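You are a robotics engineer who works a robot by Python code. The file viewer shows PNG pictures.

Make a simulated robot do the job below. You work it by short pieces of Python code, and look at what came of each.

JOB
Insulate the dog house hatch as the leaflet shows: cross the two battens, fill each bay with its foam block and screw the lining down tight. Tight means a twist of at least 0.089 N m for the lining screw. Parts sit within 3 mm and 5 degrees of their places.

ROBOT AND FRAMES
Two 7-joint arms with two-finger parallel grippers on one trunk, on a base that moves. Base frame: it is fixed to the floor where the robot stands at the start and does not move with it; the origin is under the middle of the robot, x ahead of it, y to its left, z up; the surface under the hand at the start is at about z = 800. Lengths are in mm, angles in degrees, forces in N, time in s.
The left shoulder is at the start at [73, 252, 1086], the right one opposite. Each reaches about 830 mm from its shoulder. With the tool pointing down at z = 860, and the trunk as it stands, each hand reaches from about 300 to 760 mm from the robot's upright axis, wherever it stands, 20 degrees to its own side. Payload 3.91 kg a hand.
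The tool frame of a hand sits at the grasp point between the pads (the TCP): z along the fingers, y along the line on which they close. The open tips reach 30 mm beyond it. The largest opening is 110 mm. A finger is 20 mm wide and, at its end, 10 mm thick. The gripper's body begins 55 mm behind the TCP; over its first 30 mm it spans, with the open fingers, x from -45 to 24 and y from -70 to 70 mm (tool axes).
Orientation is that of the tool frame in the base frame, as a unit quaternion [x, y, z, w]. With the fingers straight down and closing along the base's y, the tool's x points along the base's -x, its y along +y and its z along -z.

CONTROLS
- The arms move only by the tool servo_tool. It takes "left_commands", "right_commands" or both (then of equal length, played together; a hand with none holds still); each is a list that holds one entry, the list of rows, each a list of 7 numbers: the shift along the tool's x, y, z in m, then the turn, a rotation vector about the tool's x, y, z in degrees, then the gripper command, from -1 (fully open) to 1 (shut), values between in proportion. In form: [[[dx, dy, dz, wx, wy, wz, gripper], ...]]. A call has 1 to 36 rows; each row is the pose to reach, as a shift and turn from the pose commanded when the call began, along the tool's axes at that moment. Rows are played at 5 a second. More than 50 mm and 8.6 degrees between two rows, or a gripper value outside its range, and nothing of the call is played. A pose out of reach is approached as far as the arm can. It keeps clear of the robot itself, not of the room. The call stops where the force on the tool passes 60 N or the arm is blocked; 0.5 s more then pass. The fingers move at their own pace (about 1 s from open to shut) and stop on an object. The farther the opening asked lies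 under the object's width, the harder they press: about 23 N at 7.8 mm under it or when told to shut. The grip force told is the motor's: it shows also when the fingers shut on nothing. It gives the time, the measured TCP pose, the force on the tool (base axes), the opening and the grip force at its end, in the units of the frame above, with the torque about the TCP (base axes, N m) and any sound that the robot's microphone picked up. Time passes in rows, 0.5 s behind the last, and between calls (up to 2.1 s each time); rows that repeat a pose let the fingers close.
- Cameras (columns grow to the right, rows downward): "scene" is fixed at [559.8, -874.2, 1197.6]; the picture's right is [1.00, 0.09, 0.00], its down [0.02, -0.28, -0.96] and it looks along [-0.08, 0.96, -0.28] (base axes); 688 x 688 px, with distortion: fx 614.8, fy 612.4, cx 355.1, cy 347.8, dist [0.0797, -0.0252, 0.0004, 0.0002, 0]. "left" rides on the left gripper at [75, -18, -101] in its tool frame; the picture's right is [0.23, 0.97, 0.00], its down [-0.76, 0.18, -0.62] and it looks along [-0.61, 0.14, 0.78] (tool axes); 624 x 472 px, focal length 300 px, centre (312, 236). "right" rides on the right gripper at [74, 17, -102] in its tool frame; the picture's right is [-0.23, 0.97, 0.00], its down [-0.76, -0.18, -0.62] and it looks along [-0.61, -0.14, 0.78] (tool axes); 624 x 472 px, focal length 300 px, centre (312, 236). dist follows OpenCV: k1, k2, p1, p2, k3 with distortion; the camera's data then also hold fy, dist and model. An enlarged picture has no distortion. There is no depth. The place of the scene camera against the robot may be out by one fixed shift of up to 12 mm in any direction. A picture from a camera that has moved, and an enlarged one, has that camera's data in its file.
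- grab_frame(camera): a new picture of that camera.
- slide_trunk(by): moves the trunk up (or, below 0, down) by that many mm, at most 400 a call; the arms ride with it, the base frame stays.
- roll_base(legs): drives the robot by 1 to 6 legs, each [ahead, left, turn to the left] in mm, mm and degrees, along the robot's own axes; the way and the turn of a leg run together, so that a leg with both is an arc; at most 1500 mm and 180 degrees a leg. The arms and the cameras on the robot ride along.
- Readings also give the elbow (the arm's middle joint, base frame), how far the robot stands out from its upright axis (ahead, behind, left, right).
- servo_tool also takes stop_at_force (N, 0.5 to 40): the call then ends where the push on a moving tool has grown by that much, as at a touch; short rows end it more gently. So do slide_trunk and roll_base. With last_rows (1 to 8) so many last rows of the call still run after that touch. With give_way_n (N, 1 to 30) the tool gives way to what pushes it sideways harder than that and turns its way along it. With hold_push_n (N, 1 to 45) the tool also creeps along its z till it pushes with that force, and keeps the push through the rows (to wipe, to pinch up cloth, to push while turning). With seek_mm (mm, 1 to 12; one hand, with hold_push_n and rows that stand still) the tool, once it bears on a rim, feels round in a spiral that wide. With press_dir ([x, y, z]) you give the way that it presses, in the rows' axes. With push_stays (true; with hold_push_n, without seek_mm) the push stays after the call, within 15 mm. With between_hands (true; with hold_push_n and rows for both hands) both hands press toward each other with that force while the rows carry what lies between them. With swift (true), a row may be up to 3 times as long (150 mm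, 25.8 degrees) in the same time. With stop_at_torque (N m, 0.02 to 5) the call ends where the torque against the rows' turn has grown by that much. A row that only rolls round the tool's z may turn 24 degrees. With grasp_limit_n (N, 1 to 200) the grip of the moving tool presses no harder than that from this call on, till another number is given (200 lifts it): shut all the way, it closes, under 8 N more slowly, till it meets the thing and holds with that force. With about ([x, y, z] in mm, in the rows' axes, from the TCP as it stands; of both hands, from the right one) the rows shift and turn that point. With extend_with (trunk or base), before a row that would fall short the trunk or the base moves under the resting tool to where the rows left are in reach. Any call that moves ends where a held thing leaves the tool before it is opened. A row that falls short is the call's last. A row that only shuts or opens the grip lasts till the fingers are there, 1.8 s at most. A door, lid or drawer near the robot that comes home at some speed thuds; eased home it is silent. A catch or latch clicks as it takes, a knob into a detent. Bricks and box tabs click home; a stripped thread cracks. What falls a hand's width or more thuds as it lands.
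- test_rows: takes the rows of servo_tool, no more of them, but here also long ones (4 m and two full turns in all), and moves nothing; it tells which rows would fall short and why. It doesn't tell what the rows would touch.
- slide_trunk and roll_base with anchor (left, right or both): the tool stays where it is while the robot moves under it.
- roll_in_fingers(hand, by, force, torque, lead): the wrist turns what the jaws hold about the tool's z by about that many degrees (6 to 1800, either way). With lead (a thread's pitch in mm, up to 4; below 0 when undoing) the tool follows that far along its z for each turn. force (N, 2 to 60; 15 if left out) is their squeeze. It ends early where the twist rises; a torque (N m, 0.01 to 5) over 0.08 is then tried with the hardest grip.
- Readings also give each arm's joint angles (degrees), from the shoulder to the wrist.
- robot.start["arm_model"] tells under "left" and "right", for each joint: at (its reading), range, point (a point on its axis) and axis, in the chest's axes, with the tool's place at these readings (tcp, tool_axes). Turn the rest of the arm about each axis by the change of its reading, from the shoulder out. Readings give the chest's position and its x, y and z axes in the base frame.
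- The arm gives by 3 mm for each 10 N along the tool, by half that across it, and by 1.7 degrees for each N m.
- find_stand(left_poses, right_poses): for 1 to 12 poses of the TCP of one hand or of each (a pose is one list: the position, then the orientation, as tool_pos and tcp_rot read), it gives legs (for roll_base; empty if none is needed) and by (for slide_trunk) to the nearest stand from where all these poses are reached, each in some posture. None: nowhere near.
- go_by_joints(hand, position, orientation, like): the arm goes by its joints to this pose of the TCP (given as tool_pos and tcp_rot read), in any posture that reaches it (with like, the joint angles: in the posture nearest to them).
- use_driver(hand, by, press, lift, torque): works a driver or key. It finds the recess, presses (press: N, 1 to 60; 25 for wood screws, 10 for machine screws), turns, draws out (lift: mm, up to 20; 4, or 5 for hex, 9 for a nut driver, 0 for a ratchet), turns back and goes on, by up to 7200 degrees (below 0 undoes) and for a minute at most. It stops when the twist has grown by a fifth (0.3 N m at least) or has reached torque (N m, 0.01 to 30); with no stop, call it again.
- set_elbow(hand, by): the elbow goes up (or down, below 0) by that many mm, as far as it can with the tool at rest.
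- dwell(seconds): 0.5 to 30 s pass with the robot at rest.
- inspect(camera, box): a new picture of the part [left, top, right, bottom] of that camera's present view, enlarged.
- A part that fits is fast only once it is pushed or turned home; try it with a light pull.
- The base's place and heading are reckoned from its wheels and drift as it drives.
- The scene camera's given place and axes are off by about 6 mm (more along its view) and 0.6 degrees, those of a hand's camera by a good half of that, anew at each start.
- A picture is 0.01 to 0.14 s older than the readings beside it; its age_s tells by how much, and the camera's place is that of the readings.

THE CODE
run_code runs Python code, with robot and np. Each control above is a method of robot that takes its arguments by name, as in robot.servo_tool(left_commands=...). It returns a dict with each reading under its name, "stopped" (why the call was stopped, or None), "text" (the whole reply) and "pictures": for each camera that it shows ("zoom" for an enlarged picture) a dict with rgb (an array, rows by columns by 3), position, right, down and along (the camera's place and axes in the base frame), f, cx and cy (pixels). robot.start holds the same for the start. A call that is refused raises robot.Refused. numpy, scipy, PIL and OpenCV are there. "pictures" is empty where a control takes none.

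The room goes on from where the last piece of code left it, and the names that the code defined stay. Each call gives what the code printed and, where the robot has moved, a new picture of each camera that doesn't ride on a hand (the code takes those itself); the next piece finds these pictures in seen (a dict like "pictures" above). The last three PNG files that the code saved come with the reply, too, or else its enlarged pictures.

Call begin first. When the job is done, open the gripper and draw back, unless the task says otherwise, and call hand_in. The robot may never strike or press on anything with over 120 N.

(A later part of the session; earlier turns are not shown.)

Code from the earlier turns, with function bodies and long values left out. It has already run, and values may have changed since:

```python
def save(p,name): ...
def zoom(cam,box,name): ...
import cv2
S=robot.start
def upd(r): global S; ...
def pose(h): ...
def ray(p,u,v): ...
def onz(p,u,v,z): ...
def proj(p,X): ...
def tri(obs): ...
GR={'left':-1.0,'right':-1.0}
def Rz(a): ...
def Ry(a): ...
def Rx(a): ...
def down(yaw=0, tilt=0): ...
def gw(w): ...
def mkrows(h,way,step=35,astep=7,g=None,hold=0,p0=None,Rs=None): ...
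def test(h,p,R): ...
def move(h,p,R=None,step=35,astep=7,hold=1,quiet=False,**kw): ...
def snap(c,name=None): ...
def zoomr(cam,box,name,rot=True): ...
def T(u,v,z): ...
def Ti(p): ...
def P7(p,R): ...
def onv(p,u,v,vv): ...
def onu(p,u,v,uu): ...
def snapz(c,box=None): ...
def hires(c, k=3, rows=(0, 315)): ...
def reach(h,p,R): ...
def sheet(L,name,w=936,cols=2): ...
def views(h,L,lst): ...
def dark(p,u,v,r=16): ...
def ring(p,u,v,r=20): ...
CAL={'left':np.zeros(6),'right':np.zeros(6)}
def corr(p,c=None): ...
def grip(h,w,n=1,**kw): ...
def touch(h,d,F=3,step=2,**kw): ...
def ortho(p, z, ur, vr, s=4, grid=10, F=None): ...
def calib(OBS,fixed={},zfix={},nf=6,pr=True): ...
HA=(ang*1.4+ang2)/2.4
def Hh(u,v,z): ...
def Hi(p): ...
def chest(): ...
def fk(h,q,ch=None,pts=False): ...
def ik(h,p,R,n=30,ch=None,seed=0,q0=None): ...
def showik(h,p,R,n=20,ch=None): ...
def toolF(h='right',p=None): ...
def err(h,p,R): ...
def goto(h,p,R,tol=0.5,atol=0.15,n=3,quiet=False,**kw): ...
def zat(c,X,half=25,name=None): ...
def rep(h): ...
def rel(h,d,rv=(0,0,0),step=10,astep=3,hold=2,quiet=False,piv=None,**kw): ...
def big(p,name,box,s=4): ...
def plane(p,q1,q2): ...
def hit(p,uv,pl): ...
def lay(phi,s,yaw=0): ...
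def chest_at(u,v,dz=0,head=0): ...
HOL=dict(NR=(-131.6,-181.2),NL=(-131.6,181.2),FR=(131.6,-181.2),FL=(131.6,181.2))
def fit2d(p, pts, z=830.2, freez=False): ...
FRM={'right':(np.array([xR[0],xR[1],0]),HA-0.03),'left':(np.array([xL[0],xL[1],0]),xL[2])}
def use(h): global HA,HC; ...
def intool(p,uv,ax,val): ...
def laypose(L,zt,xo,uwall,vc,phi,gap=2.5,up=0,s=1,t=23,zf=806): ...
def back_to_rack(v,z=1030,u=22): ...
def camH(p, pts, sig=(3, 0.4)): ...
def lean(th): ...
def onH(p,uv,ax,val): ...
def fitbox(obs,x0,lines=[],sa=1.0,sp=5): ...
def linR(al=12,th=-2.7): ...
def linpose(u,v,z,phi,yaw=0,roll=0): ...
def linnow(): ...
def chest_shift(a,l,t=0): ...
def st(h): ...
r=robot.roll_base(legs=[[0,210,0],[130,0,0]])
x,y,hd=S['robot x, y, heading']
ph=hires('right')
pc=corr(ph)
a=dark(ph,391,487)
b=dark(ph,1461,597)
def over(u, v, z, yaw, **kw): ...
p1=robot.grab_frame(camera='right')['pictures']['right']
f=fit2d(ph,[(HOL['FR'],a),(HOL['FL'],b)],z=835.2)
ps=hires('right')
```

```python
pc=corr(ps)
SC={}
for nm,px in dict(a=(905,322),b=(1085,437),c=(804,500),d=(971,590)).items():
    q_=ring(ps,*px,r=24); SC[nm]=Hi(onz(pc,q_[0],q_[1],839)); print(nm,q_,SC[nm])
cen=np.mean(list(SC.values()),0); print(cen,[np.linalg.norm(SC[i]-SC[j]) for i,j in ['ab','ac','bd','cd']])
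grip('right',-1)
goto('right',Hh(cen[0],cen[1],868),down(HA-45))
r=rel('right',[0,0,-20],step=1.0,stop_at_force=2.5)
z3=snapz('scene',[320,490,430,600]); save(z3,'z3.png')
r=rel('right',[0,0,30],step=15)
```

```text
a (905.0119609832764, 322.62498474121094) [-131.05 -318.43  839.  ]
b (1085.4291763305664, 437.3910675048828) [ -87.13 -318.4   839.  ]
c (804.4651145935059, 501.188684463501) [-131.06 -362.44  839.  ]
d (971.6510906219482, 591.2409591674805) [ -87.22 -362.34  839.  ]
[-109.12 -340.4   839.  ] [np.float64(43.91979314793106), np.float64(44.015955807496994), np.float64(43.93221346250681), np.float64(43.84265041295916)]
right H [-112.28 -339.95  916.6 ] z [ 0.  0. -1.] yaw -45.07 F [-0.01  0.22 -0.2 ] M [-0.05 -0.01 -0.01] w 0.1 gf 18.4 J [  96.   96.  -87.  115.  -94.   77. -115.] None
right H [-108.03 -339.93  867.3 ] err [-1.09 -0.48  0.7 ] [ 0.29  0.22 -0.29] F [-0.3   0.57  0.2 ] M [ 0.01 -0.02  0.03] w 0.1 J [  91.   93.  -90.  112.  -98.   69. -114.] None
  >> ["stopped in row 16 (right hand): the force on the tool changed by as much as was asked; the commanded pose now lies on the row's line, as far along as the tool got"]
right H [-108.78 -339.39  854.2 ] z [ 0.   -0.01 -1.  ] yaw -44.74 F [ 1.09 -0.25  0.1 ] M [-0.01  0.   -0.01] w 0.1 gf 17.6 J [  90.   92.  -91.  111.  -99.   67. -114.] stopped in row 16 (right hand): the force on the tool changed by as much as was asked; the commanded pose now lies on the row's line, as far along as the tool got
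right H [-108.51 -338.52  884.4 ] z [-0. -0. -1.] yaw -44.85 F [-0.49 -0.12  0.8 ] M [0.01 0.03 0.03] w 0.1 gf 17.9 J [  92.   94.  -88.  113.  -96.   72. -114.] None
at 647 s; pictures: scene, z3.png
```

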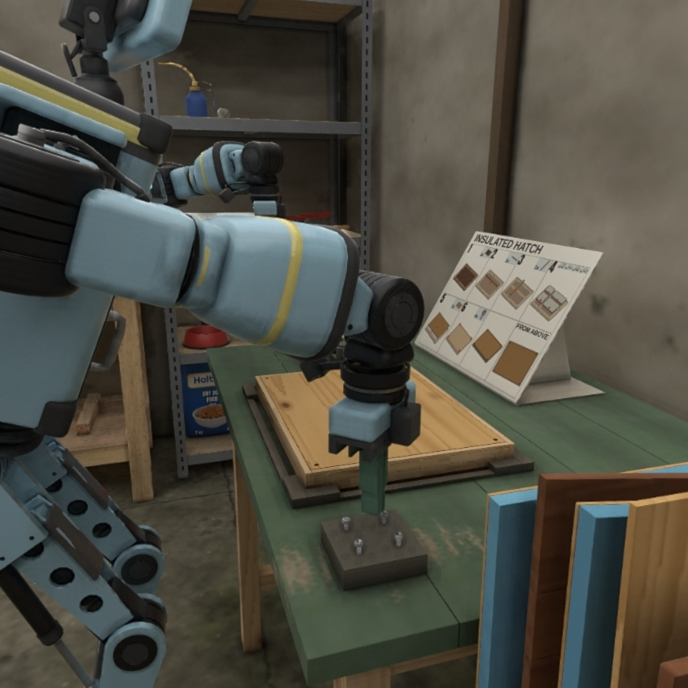

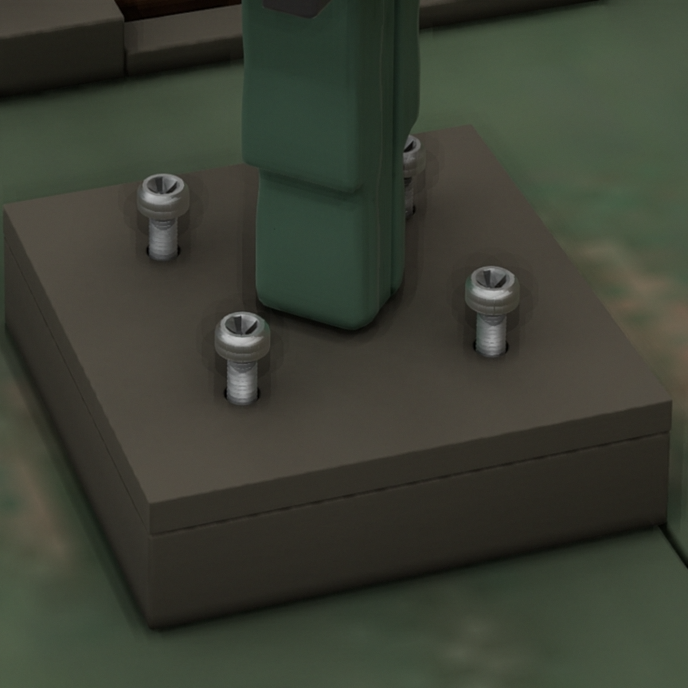

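```python
z3s=z3
# head heights from the scene zoom
base=onz(z3s,242,394,825.2)
def zon(p,px,X):
    o,d=ray(p,*px); 
    t=((X[:2]-o[:2])@d[:2])/(d[:2]@d[:2]); return (o+t*d)[2]
print('top',zon(z3s,(242,325),base),'under',zon(z3s,(242,351),base),'dist',np.linalg.norm(base-z3s['position']),z3s['f'])
grip('right',24)
goto('right',Hh(SC['b'][0],SC['b'][1],872),down(HA-45))
def tipzoom(zt=35,half=26):
    p=snapz('right'); pc=corr(p)
    X=p['tp']+p['tR']@np.array([0,0,zt]); u,v=proj(pc,X)[0]
    return snapz('right',[int(u-half*2),int(v-half*1.5),int(u+half*2),int(v+half*1.5)])
obs=[]
for k in range(4):
    if k: 
        r=robot.servo_tool(right_commands=[[[0,0,0,0,0,a_,GR['right']] for a_ in (20,40,60,80,80,80)]]); upd(r)
    zz=tipzoom(); obs.append(zz); rep('right')
sheet(obs,'o.png',w=624,cols=2)
```

```text
top 837.956934323023 under 833.1670735650669 dist 657.192421894249 3864.4
right H [-108.51 -338.52  884.4 ] z [-0. -0. -1.] yaw -44.85 F [-0.32  0.03  0.5 ] M [-0.01  0.01  0.02] w 24.2 gf 0.0 J [  92.   94.  -88.  113.  -96.   72. -114.] None
right H [ -86.24 -319.15  871.5 ] err [-0.89  0.74  0.5 ] [-0.32 -0.06 -0.29] F [-0.55 -0.52 -0.8 ] M [ 0.    0.03 -0.01] w 24.2 J [  91.   89.  -88.  111.  -97.   72. -111.] None
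right H [ -86.24 -319.15  871.5 ] z [-0.    0.01 -1.  ] yaw -44.71 F [-0.55 -0.52 -0.8 ] M [ 0.    0.03 -0.01] w 24.2 gf 0.0 J [  91.   89.  -88.  111.  -97.   72. -111.] None
right H [ -86.07 -319.    871.1 ] z [-0.  0. -1.] yaw -124.80 F [ 0.09 -0.04  0.9 ] M [ 0.01 -0.04 -0.01] w 24.2 gf 0.0 J [ 86.  89. -83. 111. -98.  72. -31.] None
right H [ -86.24 -319.15  871.1 ] z [-0.01 -0.   -1.  ] yaw 155.00 F [-0.5   0.11 -0.2 ] M [-0.01  0.02  0.02] w 24.2 gf 0.0 J [ 82.  89. -79. 111. -98.  72.  49.] None
right H [ -86.29 -319.02  871.  ] z [-0.01  0.   -1.  ] yaw 75.31 F [ 0.18 -0.08  0.  ] M [0.01 0.01 0.01] w 24.2 gf 0.0 J [ 79.  89. -75. 111. -98.  72. 129.] None
at 655 s; pictures: scene, o.png
```

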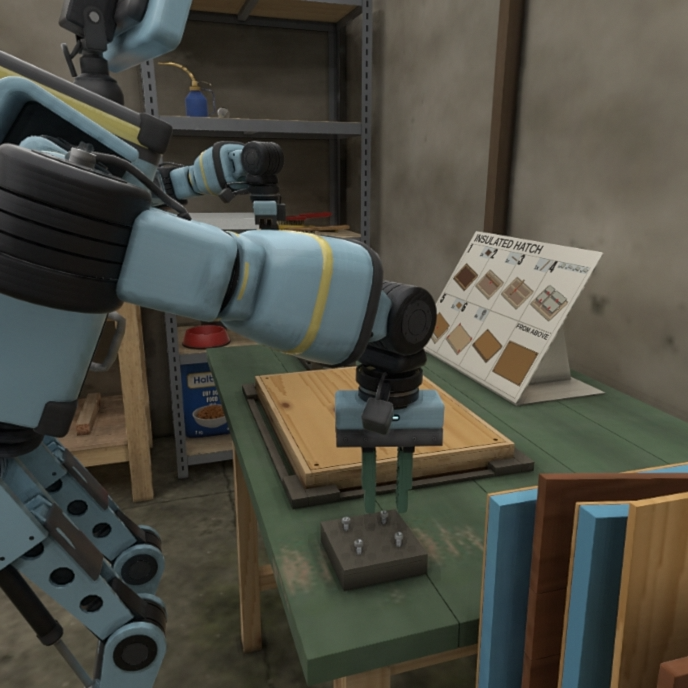

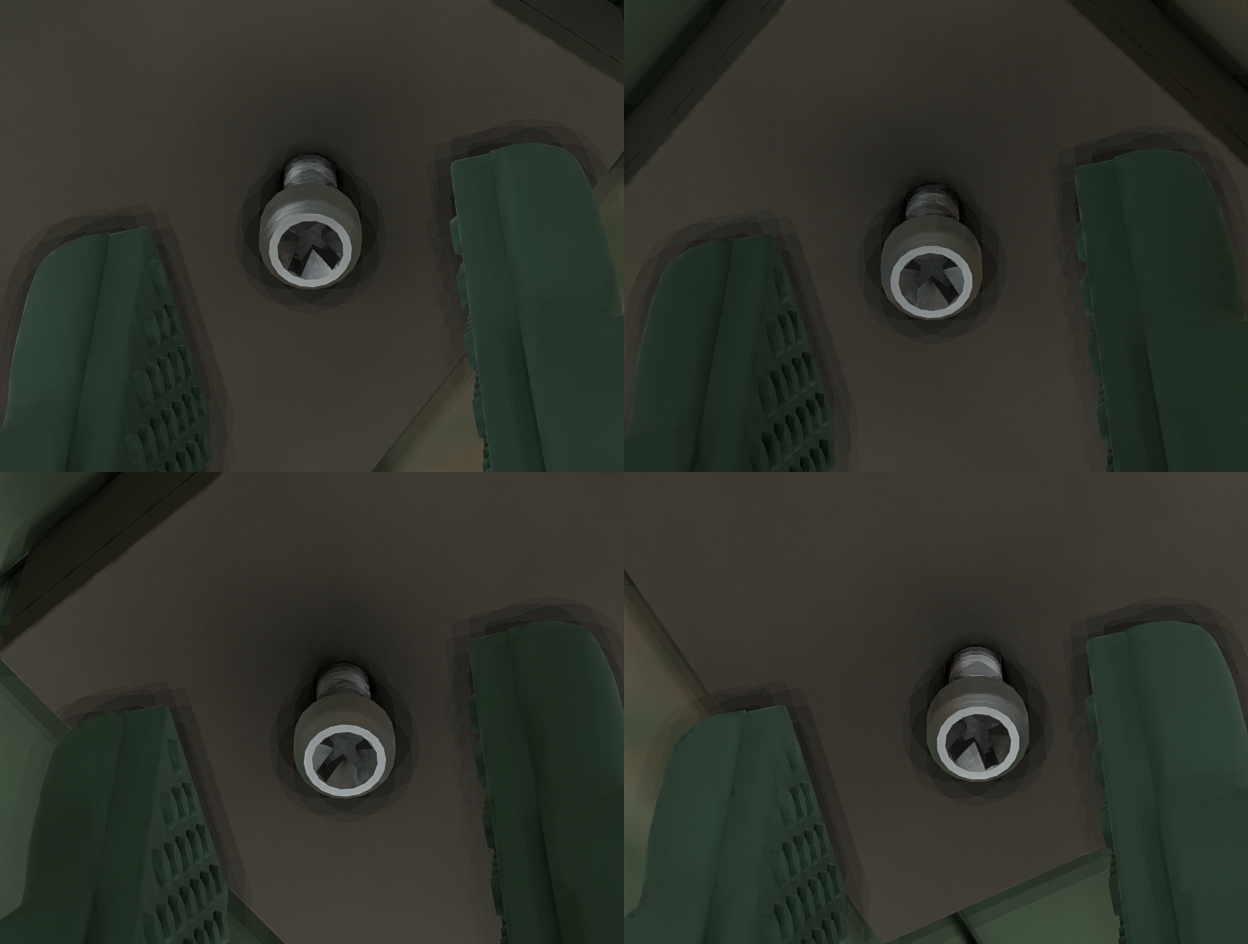

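```python
A_=[];B_=[]
for zz,px in zip(obs,[(309,250),(307,282),(345,289),(355,271)]):
    zt=zz['tp'][2]-838.2
    t_=intool(zz,px,2,zt); 
    tip=[intool(zz,pp,2,29) for pp in []]
    w_=zz['tp']+zz['tR']@t_
    print(t_,Hi(w_), zz['cx'],zz['cy'])
    # world = tp + R (t - e)  -> unknown world xy, e xy
    A_.append(np.c_[np.eye(2),zz['tR'][:2,:2]]); B_.append(w_[:2])
sol,res,_,_=np.linalg.lstsq(np.vstack(A_),np.concatenate(B_),rcond=None)
print(Hi(np.r_[sol[:2],838]),'axis offset in measured tool coords',sol[2:],np.vstack(A_)@sol-np.concatenate(B_))
# finger tip front corners in picture 1
print(intool(obs[0],(150,228),2,29),intool(obs[0],(451,162),2,29))
r=robot.servo_tool(right_commands=[[[0,0,0,0,0,-a_,GR['right']] for a_ in list(range(20,241,20))+[240,240]]]); upd(r); rep('right')
zz=tipzoom(); save(zz,'o.png')
```

```text
[-0.24 -0.84 33.3 ] [ -86.7  -319.73  838.2 ] 312.0 554.0
[-3.05 -1.42 32.9 ] [ -89.07 -320.59  838.2 ] 312.0 560.0
[-4.74  1.87 32.9 ] [ -91.53 -318.97  838.23] 330.0 560.0
[-2.72  2.75 32.8 ] [ -88.53 -315.6   838.23] 324.0 560.0
[ -88.68 -318.53  838.  ] axis offset in measured tool coords [-2.36  0.9 ] [ 0.22  0.3  -0.05 -0.45  0.05  0.7  -0.23 -0.55]
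[  7.2  -12.89  29.  ] [ 7.26 13.09 29.  ]
right H [ -87.97 -319.38  871.  ] z [-0.  0. -1.] yaw -44.71 F [-0.1   0.26  0.6 ] M [-0.01  0.    0.  ] w 24.2 gf 0.1 J [  69.   89.  -66.  111.  -98.   72. -111.] None
at 658 s; pictures: scene, o.png
```

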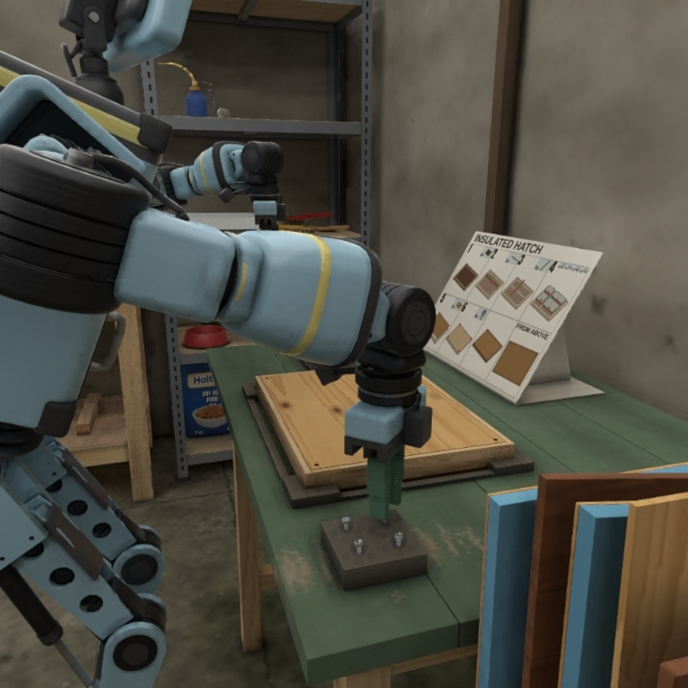

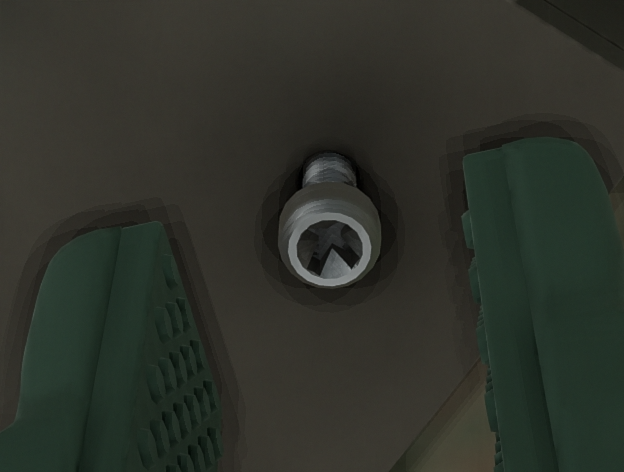

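```python
AX=np.array([-2.4,0.3,0.])
def ringz(zz,guess=None,half=62):
    g=zz['rgb'].astype(float).mean(2); g=cv2.GaussianBlur(g,(0,0),1.0)
    if guess is None: guess=(312,250)
    # template: bright elliptical ring of the head's flat top
    best=None
    for a_ in (36,37,38,39,40,41,42):
        b_=a_*0.895
        yy,xx=np.mgrid[-52:53,-52:53]; rr=np.sqrt((xx/a_)**2+(yy/b_)**2)
        k=((rr>0.83)&(rr<1.0)).astype(np.float32); k/=k.sum()
        k2=(((rr>1.04)&(rr<1.2))|((rr>0.62)&(rr<0.78))).astype(np.float32); k2/=k2.sum()
        c_=cv2.filter2D(g.astype(np.float32),-1,k-k2)
        x0,y0=int(guess[0]),int(guess[1]); sub=c_[max(y0-half,0):y0+half,max(x0-half,0):x0+half]
        j=np.unravel_index(sub.argmax(),sub.shape)
        if best is None or sub.max()>best[0]: best=(sub.max(),j[1]+max(x0-half,0),j[0]+max(y0-half,0),a_)
    return best
print([ringz(o_) for o_ in obs])
def seehead(ztop=838.2):
    zz=tipzoom(); b_=ringz(zz,half=110)
    t_=intool(zz,b_[1:3],2,zz['tp'][2]-ztop)
    return zz,t_-AX,b_
zz,e,b_=seehead(); print(e,b_)
W=zz['tp']+zz['tR']@e; print(Hi(W))
goto('right',np.r_[W[:2],862.5],down(HA-45),n=5,tol=0.4)
zz,e,b_=seehead(); print(e,b_); save(zz,'o.png')
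z3=snapz('scene',[355,490,415,550]); save(z3,'z3.png')
```

```text
[(np.float32(70.93831), np.int64(310), np.int64(250), 41), (np.float32(75.39969), np.int64(307), np.int64(282), 40), (np.float32(90.21146), np.int64(344), np.int64(288), 40), (np.float32(89.207466), np.int64(354), np.int64(271), 40)]
[ 2.45  0.74 32.8 ] (np.float32(73.94222), np.int64(329), np.int64(249), 41)
[ -89.34 -317.12  838.21]
right H [ -88.08 -318.36  862.7 ] err [-1.26  1.24 -0.2 ] [-0.06 -0.09  0.19] F [0.75 0.22 0.4 ] M [0.   0.01 0.  ] w 24.2 J [  68.   88.  -66.  111.  -99.   71. -110.] None
[ 2.41 -0.15 24.5 ] (np.float32(69.77916), np.int64(314), np.int64(299), 42)
at 662 s; pictures: scene, o.png, z3.png
```

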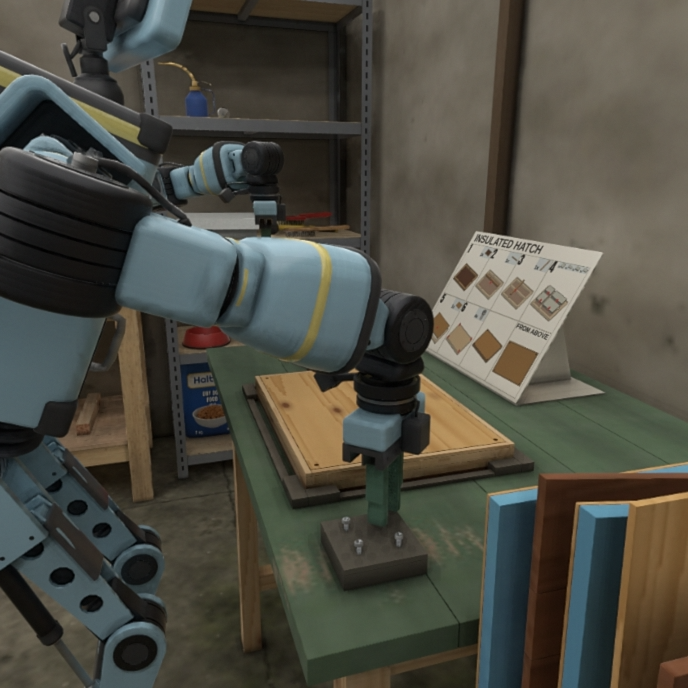

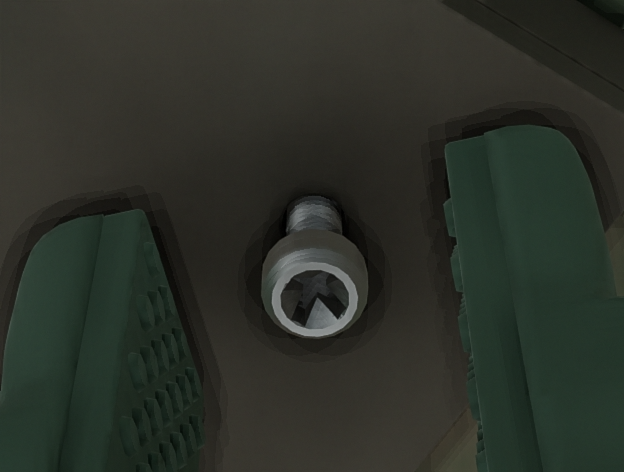

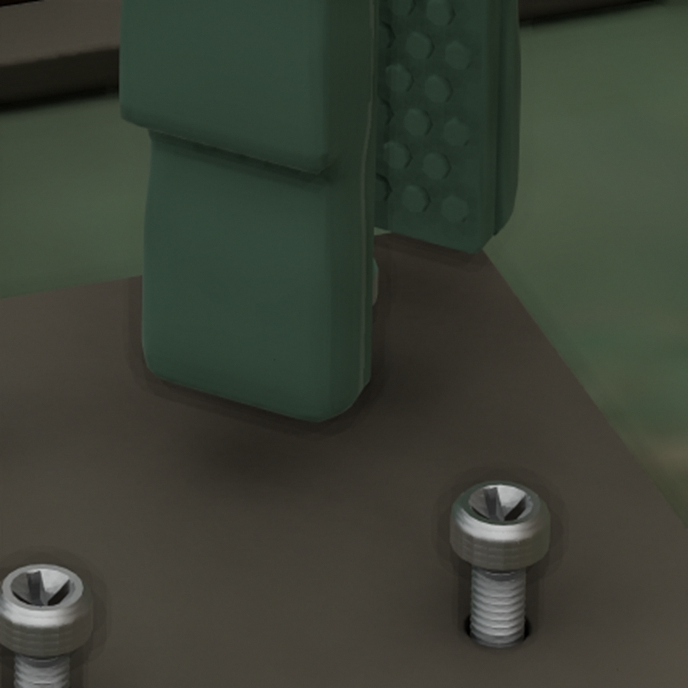

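```python
def nudge(h,d,n=2,**kw):
    p,R=pose(h); dt=R.T@np.array(d,float)/1000
    rows=[list(dt)+[0,0,0,GR[h]]]*n
    r=robot.servo_tool(**{h+'_commands':[rows]},**kw); upd(r); return r
def fine(h,W,tol=0.35,n=10,gain=0.6,mask=(1,1,1),verbose=False):
    for i in range(n):
        p,R=pose(h); e=(np.array(W)-p)*np.array(mask)
        if verbose: print('   e',np.round(e,2))
        if np.linalg.norm(e[:2])<tol and abs(e[2])<0.6: break
        nudge(h,e*gain)
    p,R=pose(h); return (np.array(W)-p)
W=zz['tp']+zz['tR']@np.r_[e[:2],0]; W[2]=862.3
print(fine('right',W,verbose=True))
zz,e,b_=seehead(); print(e,b_); save(zz,'o.png'); rep('right')
```

```text
e [-2.29  0.76 -0.4 ]
   e [-0.19  0.46  1.8 ]
   e [ 0.71 -0.14 -1.4 ]
   e [ 0.61 -0.04 -1.4 ]
   e [-1.39  0.36 -0.1 ]
   e [-0.69 -0.34  1.2 ]
   e [ 0.11 -0.44  0.3 ]
   e [ 0.01 -0.34  0.3 ]
[ 0.01 -0.34  0.3 ]
[-1.31  0.85 23.8 ] (np.float32(71.38744), np.int64(340), np.int64(340), 42)
right H [ -89.76 -316.44  862.  ] z [-0.  0. -1.] yaw -45.19 F [-0.9   0.93  0.6 ] M [-0.   -0.01 -0.02] w 24.2 gf 0.0 J [  68.   89.  -66.  111.  -99.   71. -110.] None
at 666 s; pictures: scene, o.png
```

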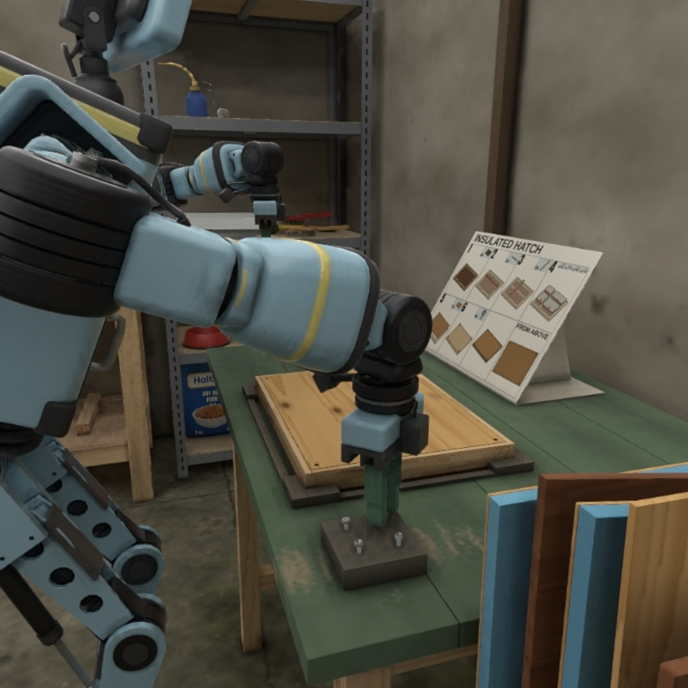

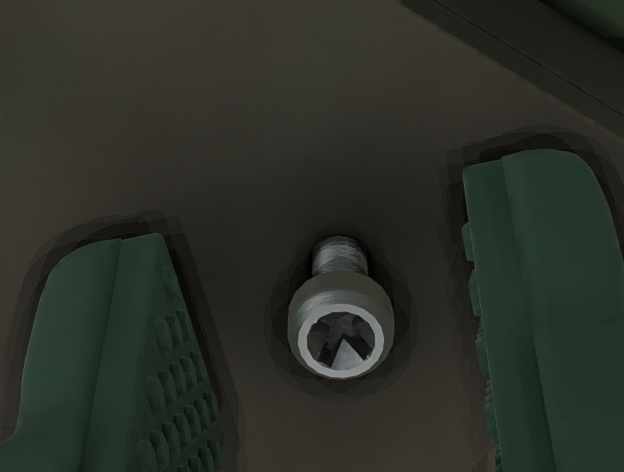

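```python
for o_ in obs+[zz,ps,ph]:
    print(np.round(o_['tR'].T@(np.array(o_['position'])-o_['tp']),2), np.round(o_['tR'].T@np.array(o_['along']),4), np.round(o_['tR'].T@np.array(o_['right']),4),o_['cx'],o_['cy'],o_['f'])
print(CAL)
print(robot.start['pictures']['right'].keys())
```

```text
[  73.89   16.85 -102.  ] [-0.61 -0.14  0.78] [-0.23  0.97  0.  ] 312.0 554.0 1799.6
[  73.85   16.88 -102.8 ] [-0.61 -0.14  0.78] [-0.23  0.97  0.  ] 312.0 560.0 1799.6
[  73.37   18.52 -103.38] [-0.61 -0.14  0.78] [-0.23  0.97 -0.  ] 330.0 560.0 1799.6
[  72.65   17.63 -102.3 ] [-0.6  -0.14  0.78] [-0.23  0.97  0.  ] 324.0 560.0 1799.6
[  73.45   17.29 -102.06] [-0.61 -0.14  0.78] [-0.23  0.97 -0.  ] 324.0 560.0 1799.6
[  74.11   18.73 -100.74] [-0.61 -0.14  0.78] [-0.23  0.97  0.  ] 936.0 708.0 899.6999999999999
[  74.06   16.26 -102.03] [-0.61 -0.14  0.78] [-0.23  0.97 -0.  ] 936.0 708.0 899.6999999999999
{'left': array([-4.78,  0.01, -2.66, -0.32, -0.02, -0.21]), 'right': array([ 0.59,  1.53, -6.02,  0.2 ,  0.46,  0.35])}
dict_keys(['position', 'right', 'down', 'along', 'f', 'cx', 'cy', 'age_s', 'rgb'])
at 666 s; pictures: none, as the robot has not moved
```

```python
L_=obs+[zz,ps,ph]
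CT={}
al=np.mean([o_['tR'].T@np.array(o_['along']) for o_ in L_],0); ri=np.mean([o_['tR'].T@np.array(o_['right']) for o_ in L_],0)
al/=np.linalg.norm(al); ri-=al*(ri@al); ri/=np.linalg.norm(ri); dn=np.cross(al,ri)
CT['right']=dict(position=np.array([74.,17.3,-102.]),along=al,right=ri,down=dn)
print(al,ri,dn, obs[0].keys())
def tpic(p):
    q=dict(p); q.update(CT[p['hand']]); q['tp']=np.zeros(3); q['tR']=np.eye(3); return corr(q)
def tl(p,uv,ax=2,val=29):
    o,d=ray(tpic(p),*uv); return o+d*(val-o[ax])/d[ax]
A_=[];B_=[]
for k,o_ in enumerate(obs):
    b_=ringz(o_); t_=tl(o_,b_[1:3],2,33.0); print(t_)
    Rk=Rz(-80*k)[:2,:2]
    A_.append(np.c_[Rk,np.eye(2)]); B_.append(t_[:2])
sol=np.linalg.lstsq(np.vstack(A_),np.concatenate(B_),rcond=None)[0]
print(sol,np.vstack(A_)@sol-np.concatenate(B_))
print(tl(obs[0],(150,228)),tl(obs[0],(451,162)))
print(tl(zz,(161,234)),tl(zz,(463,168)))
print(tl(zz,ringz(zz,half=110)[1:3],2,24.2))
```

```text
[-0.61 -0.14  0.78] [-0.23  0.97  0.  ] [-0.76 -0.18 -0.62] dict_keys(['position', 'right', 'down', 'along', 'f', 'cx', 'cy', 'age_s', 'rgb', 'hand', 'tp', 'tR'])
[ 0.24  0.   33.  ]
[-2.22 -0.86 33.  ]
[-3.19  0.64 33.  ]
[-1.86  2.41 33.  ]
[ 1.6  -0.68 -1.57  0.69] [-0.21  0.01  0.25 -0.14 -0.11  0.14  0.07  0.  ]
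[  7.52 -12.17  29.  ] [ 7.6  13.78 29.  ]
[  7.54 -12.25  29.  ] [ 7.6  13.78 29.  ]
[-3.28  0.79 24.2 ]
at 666 s; pictures: none, as the robot has not moved
```

```python
AX=np.array([-1.6,0.73,0.])
def tmove(h,d,n=3,steps=1,rv=(0,0,0),**kw):
    rows=[list(np.array(d,float)*k/steps/1000)+list(np.array(rv,float)*k/steps)+[GR[h]] for k in range(1,steps+1)]
    rows+= [rows[-1]]*(n-1)
    r=robot.servo_tool(**{h+'_commands':[rows]},**kw); upd(r)
    if r['stopped']: print('  >>',r['stopped'])
    return r
TB=[258,136,362,214]
def tipzoom(box=None):
    return snapz('right',box or TB)
def seehead(depth):
    zz=tipzoom(); b_=ringz(zz,half=130)
    return zz,tl(zz,b_[1:3],2,depth)-AX,b_
zz,e,b_=seehead(24.2); print(e,b_)
tmove('right',[e[0],e[1],0])
zz,e,b_=seehead(24.2); print(e,b_); save(zz,'o.png'); rep('right')
```

```text
[-1.39  0.13 24.2 ] (np.float32(55.115395), np.int64(340), np.int64(379), 42)
[ 0.28  0.69 24.2 ] (np.float32(73.124435), np.int64(342), np.int64(361), 42)
right H [ -89.63 -319.43  864.  ] z [-0.  0. -1.] yaw -45.19 F [0.16 0.37 0.5 ] M [ 0.01 -0.   -0.03] w 24.2 gf 0.1 J [  68.   89.  -66.  111.  -99.   71. -110.] None
at 667 s; pictures: scene, o.png
```

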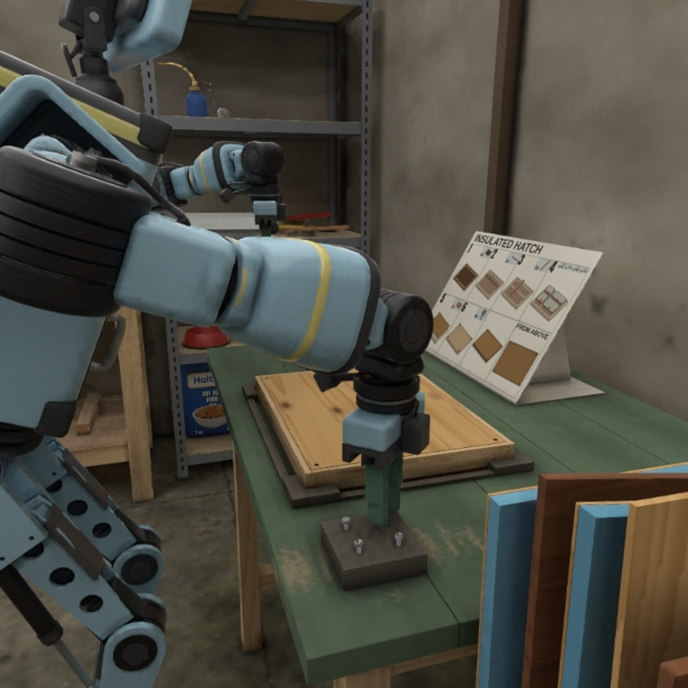

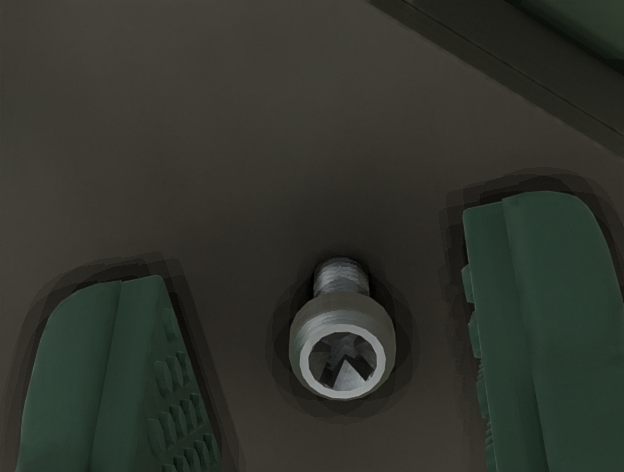

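```python
tmove('right',[0,0.4,0.3])
zz,e,b_=seehead(24.0); print(e,b_)
grip('right',12,n=2)
grip('right',-1,n=4)
za=tipzoom()
r=tmove('right',[0,0,-14],steps=7,stop_at_force=8); rep('right')
zb=tipzoom()
r=tmove('right',[0,0,-20],steps=2); rep('right')
zc=tipzoom()
sheet([zz,za,zb,zc],'o.png',w=624,cols=2)
p=snapz('scene'); u_,v_=proj(p,pose('right')[0]+np.array([0,0,-33]))[0]
z3=snapz('scene',[int(u_-30),int(v_-30),int(u_+30),int(v_+30)]); save(z3,'z3.png')
```

```text
[-0.32 -0.06 24.  ] (np.float32(72.3786), np.int64(335), np.int64(370), 42)
right H [ -88.3  -318.37  861.2 ] z [-0.  0. -1.] yaw -45.19 F [-0.85  0.8   0.1 ] M [ 0.03  0.02 -0.05] w 12.0 gf 0.1 J [  68.   88.  -66.  111.  -99.   71. -110.] None
right H [ -88.3  -318.37  861.2 ] z [-0.  0. -1.] yaw -45.19 F [-1.38 -0.17  0.4 ] M [-0.01 -0.05  0.  ] w 7.8 gf 23.0 J [  68.   88.  -66.  111.  -99.   71. -110.] None
right H [ -88.91 -318.    877.4 ] z [-0.  0. -1.] yaw -45.19 F [0.25 0.33 1.2 ] M [-0.02 -0.01 -0.02] w 7.8 gf 23.3 J [  69.   89.  -65.  112.  -98.   73. -110.] None
right H [ -87.46 -318.95  896.6 ] z [-0.  0. -1.] yaw -45.19 F [-0.83 -0.41 -0.9 ] M [-0.02  0.03  0.  ] w 7.8 gf 23.0 J [  70.   90.  -63.  113.  -96.   75. -111.] None
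at 672 s; pictures: scene, o.png, z3.png
```

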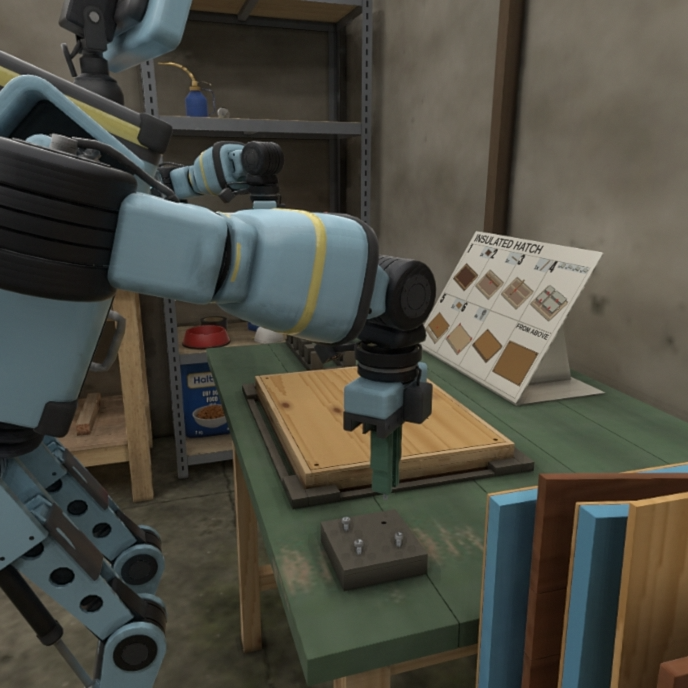

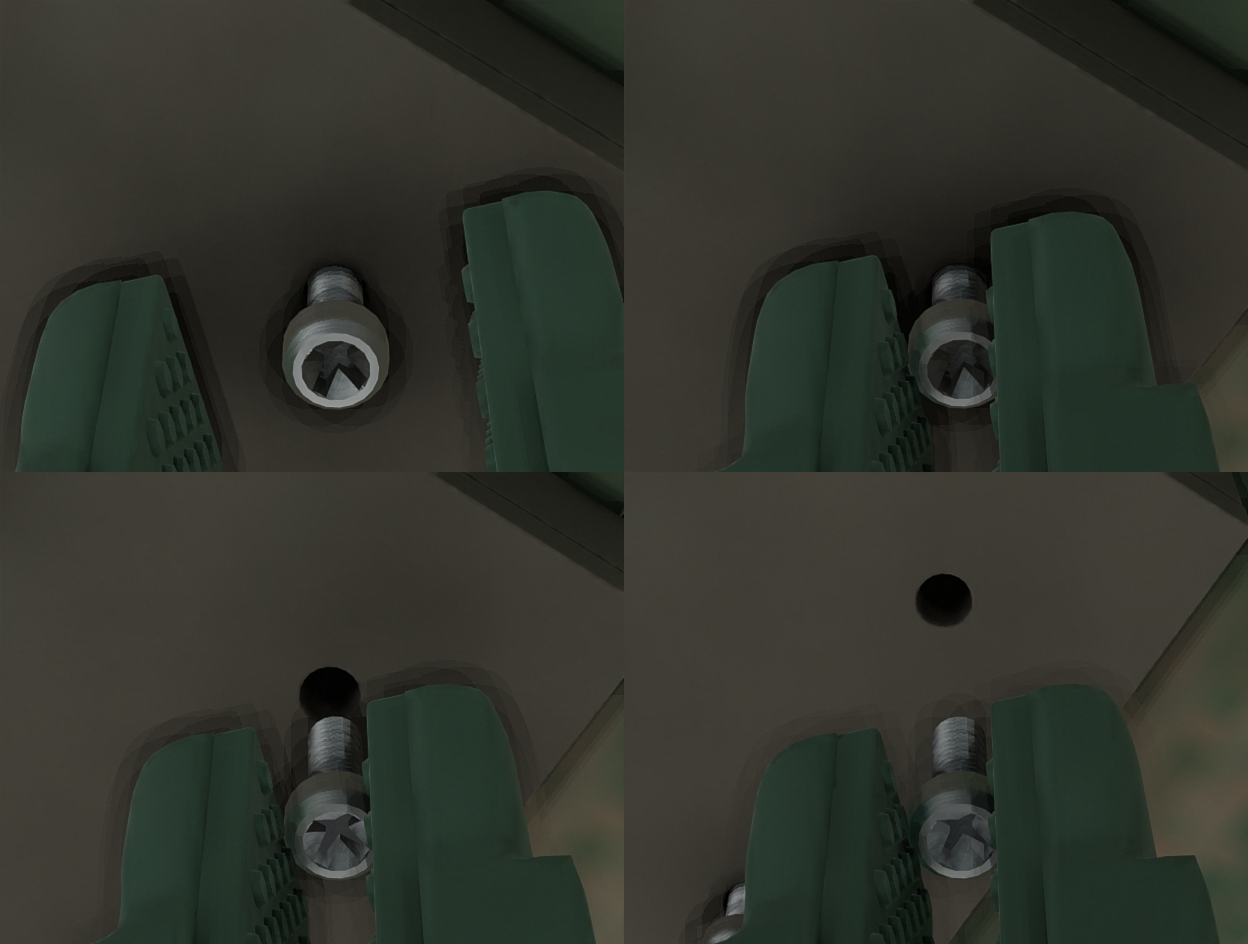

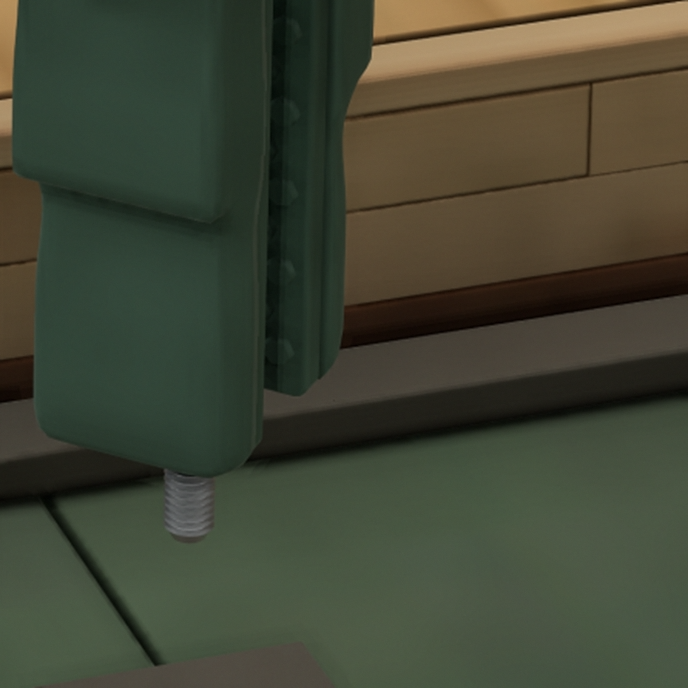

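```python
print('tip depth',tl(zc,(331,245),0,-1.6+2.3))
def scz(X,half=30):
    p=snapz('scene'); u_,v_=proj(p,X)[0]
    return snapz('scene',[int(u_-half),int(v_-half),int(u_+half),int(v_+half)])
move('right',Hh(-131.6,-181.2,905),down(HA-45),hold=2)
p,R=pose('right')
tmove('right',[0,0,18],steps=3); rep('right')
zd=tipzoom(); save(zd,'o.png')
z3=snapz('scene',[288,430,348,490]); save(z3,'z3.png')
```

```text
tip depth [ 0.7   0.9  41.82]
right H [-132.02 -183.18  904.4 ] z [ 0.  0. -1.] yaw -45.30 F [0.46 0.56 0.2 ] M [0.01 0.02 0.02] w 7.8 gf 23.1 J [  69.   83.  -61.  135. -104.   83.  -82.] None
right H [-133.5 -180.8  887.2] z [-0.  0. -1.] yaw -45.19 F [ 0.09 -0.8   1.  ] M [-0.01 -0.02  0.  ] w 7.8 gf 22.6 J [  67.   82.  -63.  134. -107.   81.  -82.] None
at 675 s; pictures: scene, o.png, z3.png
```

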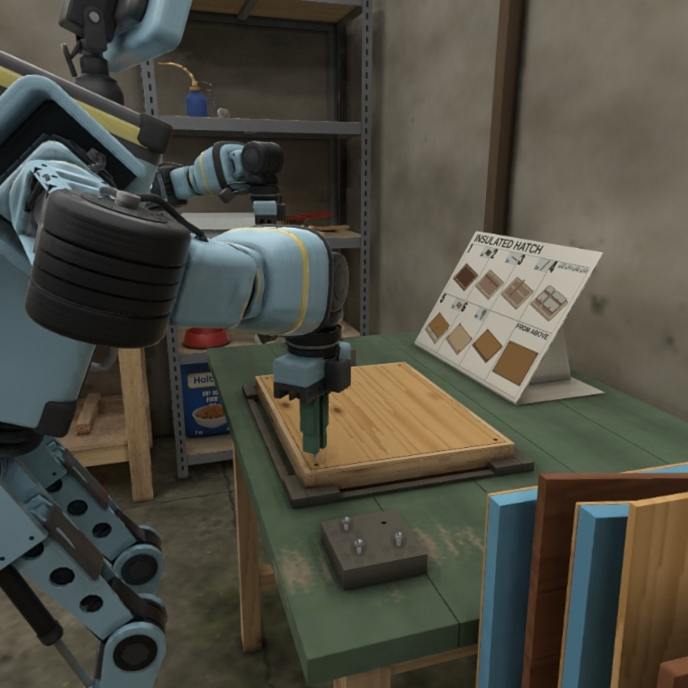

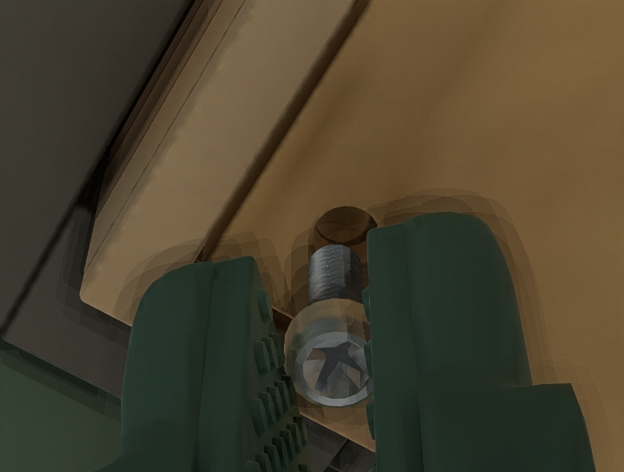

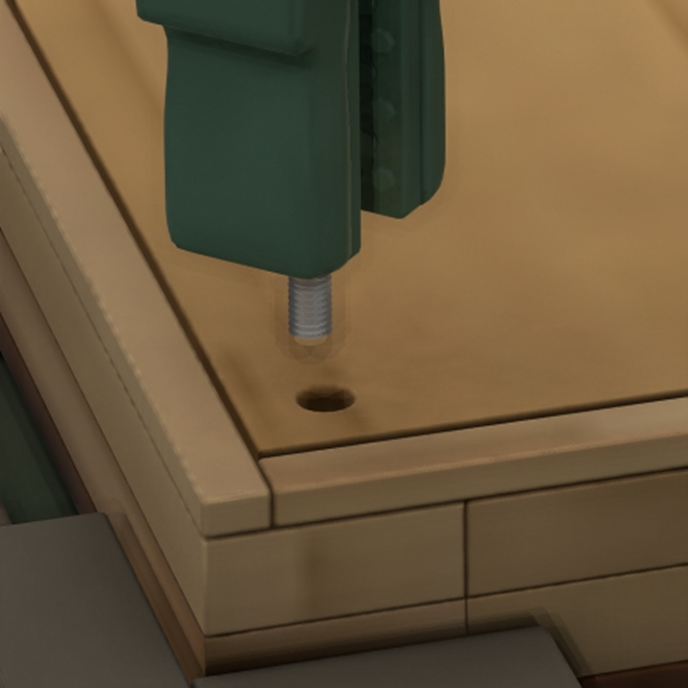

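```python
e=tl(zd,(346,235),2,51.6)-AX; print(e)
def h2t(d,h='right'):
    p,R=pose(h); return R.T@(Rz(HA)@np.array(d,float))
off=h2t([-0.2,-0.35,0])
tmove('right',[e[0]+off[0],e[1]+off[1],7],steps=2); rep('right')
zd=tipzoom(); save(zd,'o.png')
z3=snapz('scene',[288,430,348,490]); save(z3,'z3.png')
```

```text
[-1.82  0.67 51.6 ]
right H [-131.41 -182.02  879.6 ] z [-0.  0. -1.] yaw -45.19 F [-0.01 -0.54  0.6 ] M [ 0.01 -0.01  0.01] w 7.8 gf 23.0 J [  66.   82.  -63.  134. -108.   81.  -82.] None
at 676 s; pictures: scene, o.png, z3.png
```

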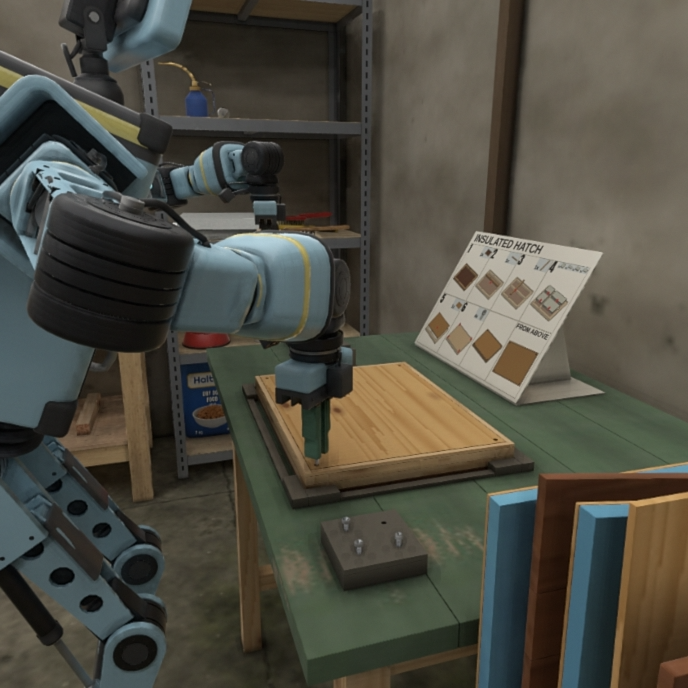

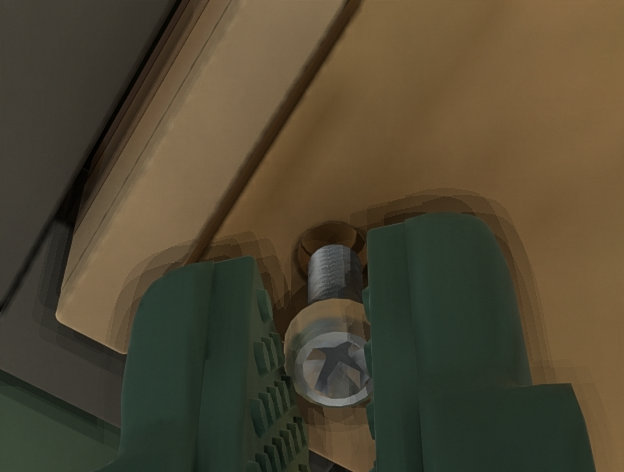

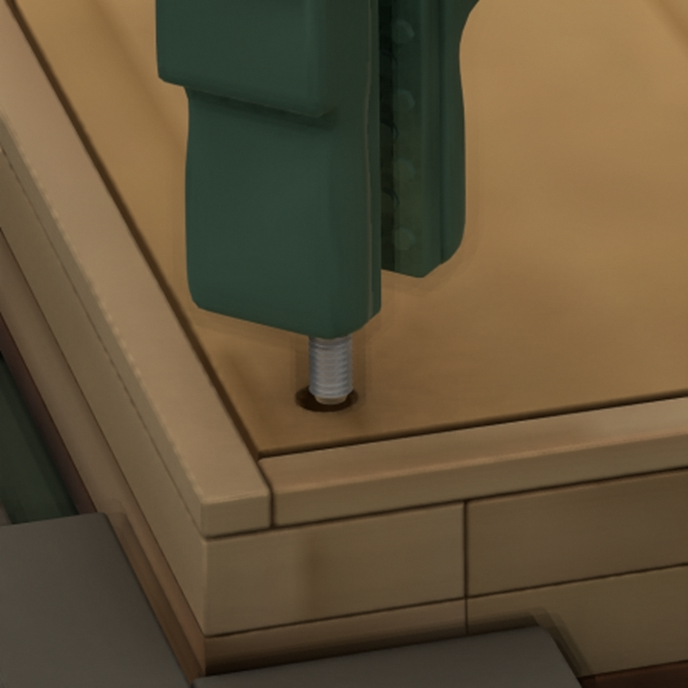

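```python
tmove('right',[0.7,-0.5,0])
za=tipzoom(); zs1=snapz('scene',[298,445,338,485])
r=tmove('right',[0,0,9],steps=18,n=2,stop_at_force=3); rep('right')
zb=tipzoom(); zs2=snapz('scene',[298,445,338,485])
sheet([za,zb,zs1,zs2],'o.png',w=624,cols=2)
```

```text
>> stopped in row 17 (right hand): the force on the tool changed by as much as was asked; the commanded pose now lies on the row's line, as far along as the tool got
right H [-131.61 -180.96  872.3 ] z [-0.  0. -1.] yaw -45.19 F [ 0.65  1.25 -0.6 ] M [ 0.03 -0.   -0.02] w 7.8 gf 22.8 J [  66.   81.  -64.  133. -109.   80.  -82.] stopped in row 17 (right hand): the force on the tool changed by as much as was asked; the commanded pose now lies on the row's line, as far along as the tool got
at 680 s; pictures: scene, o.png
```

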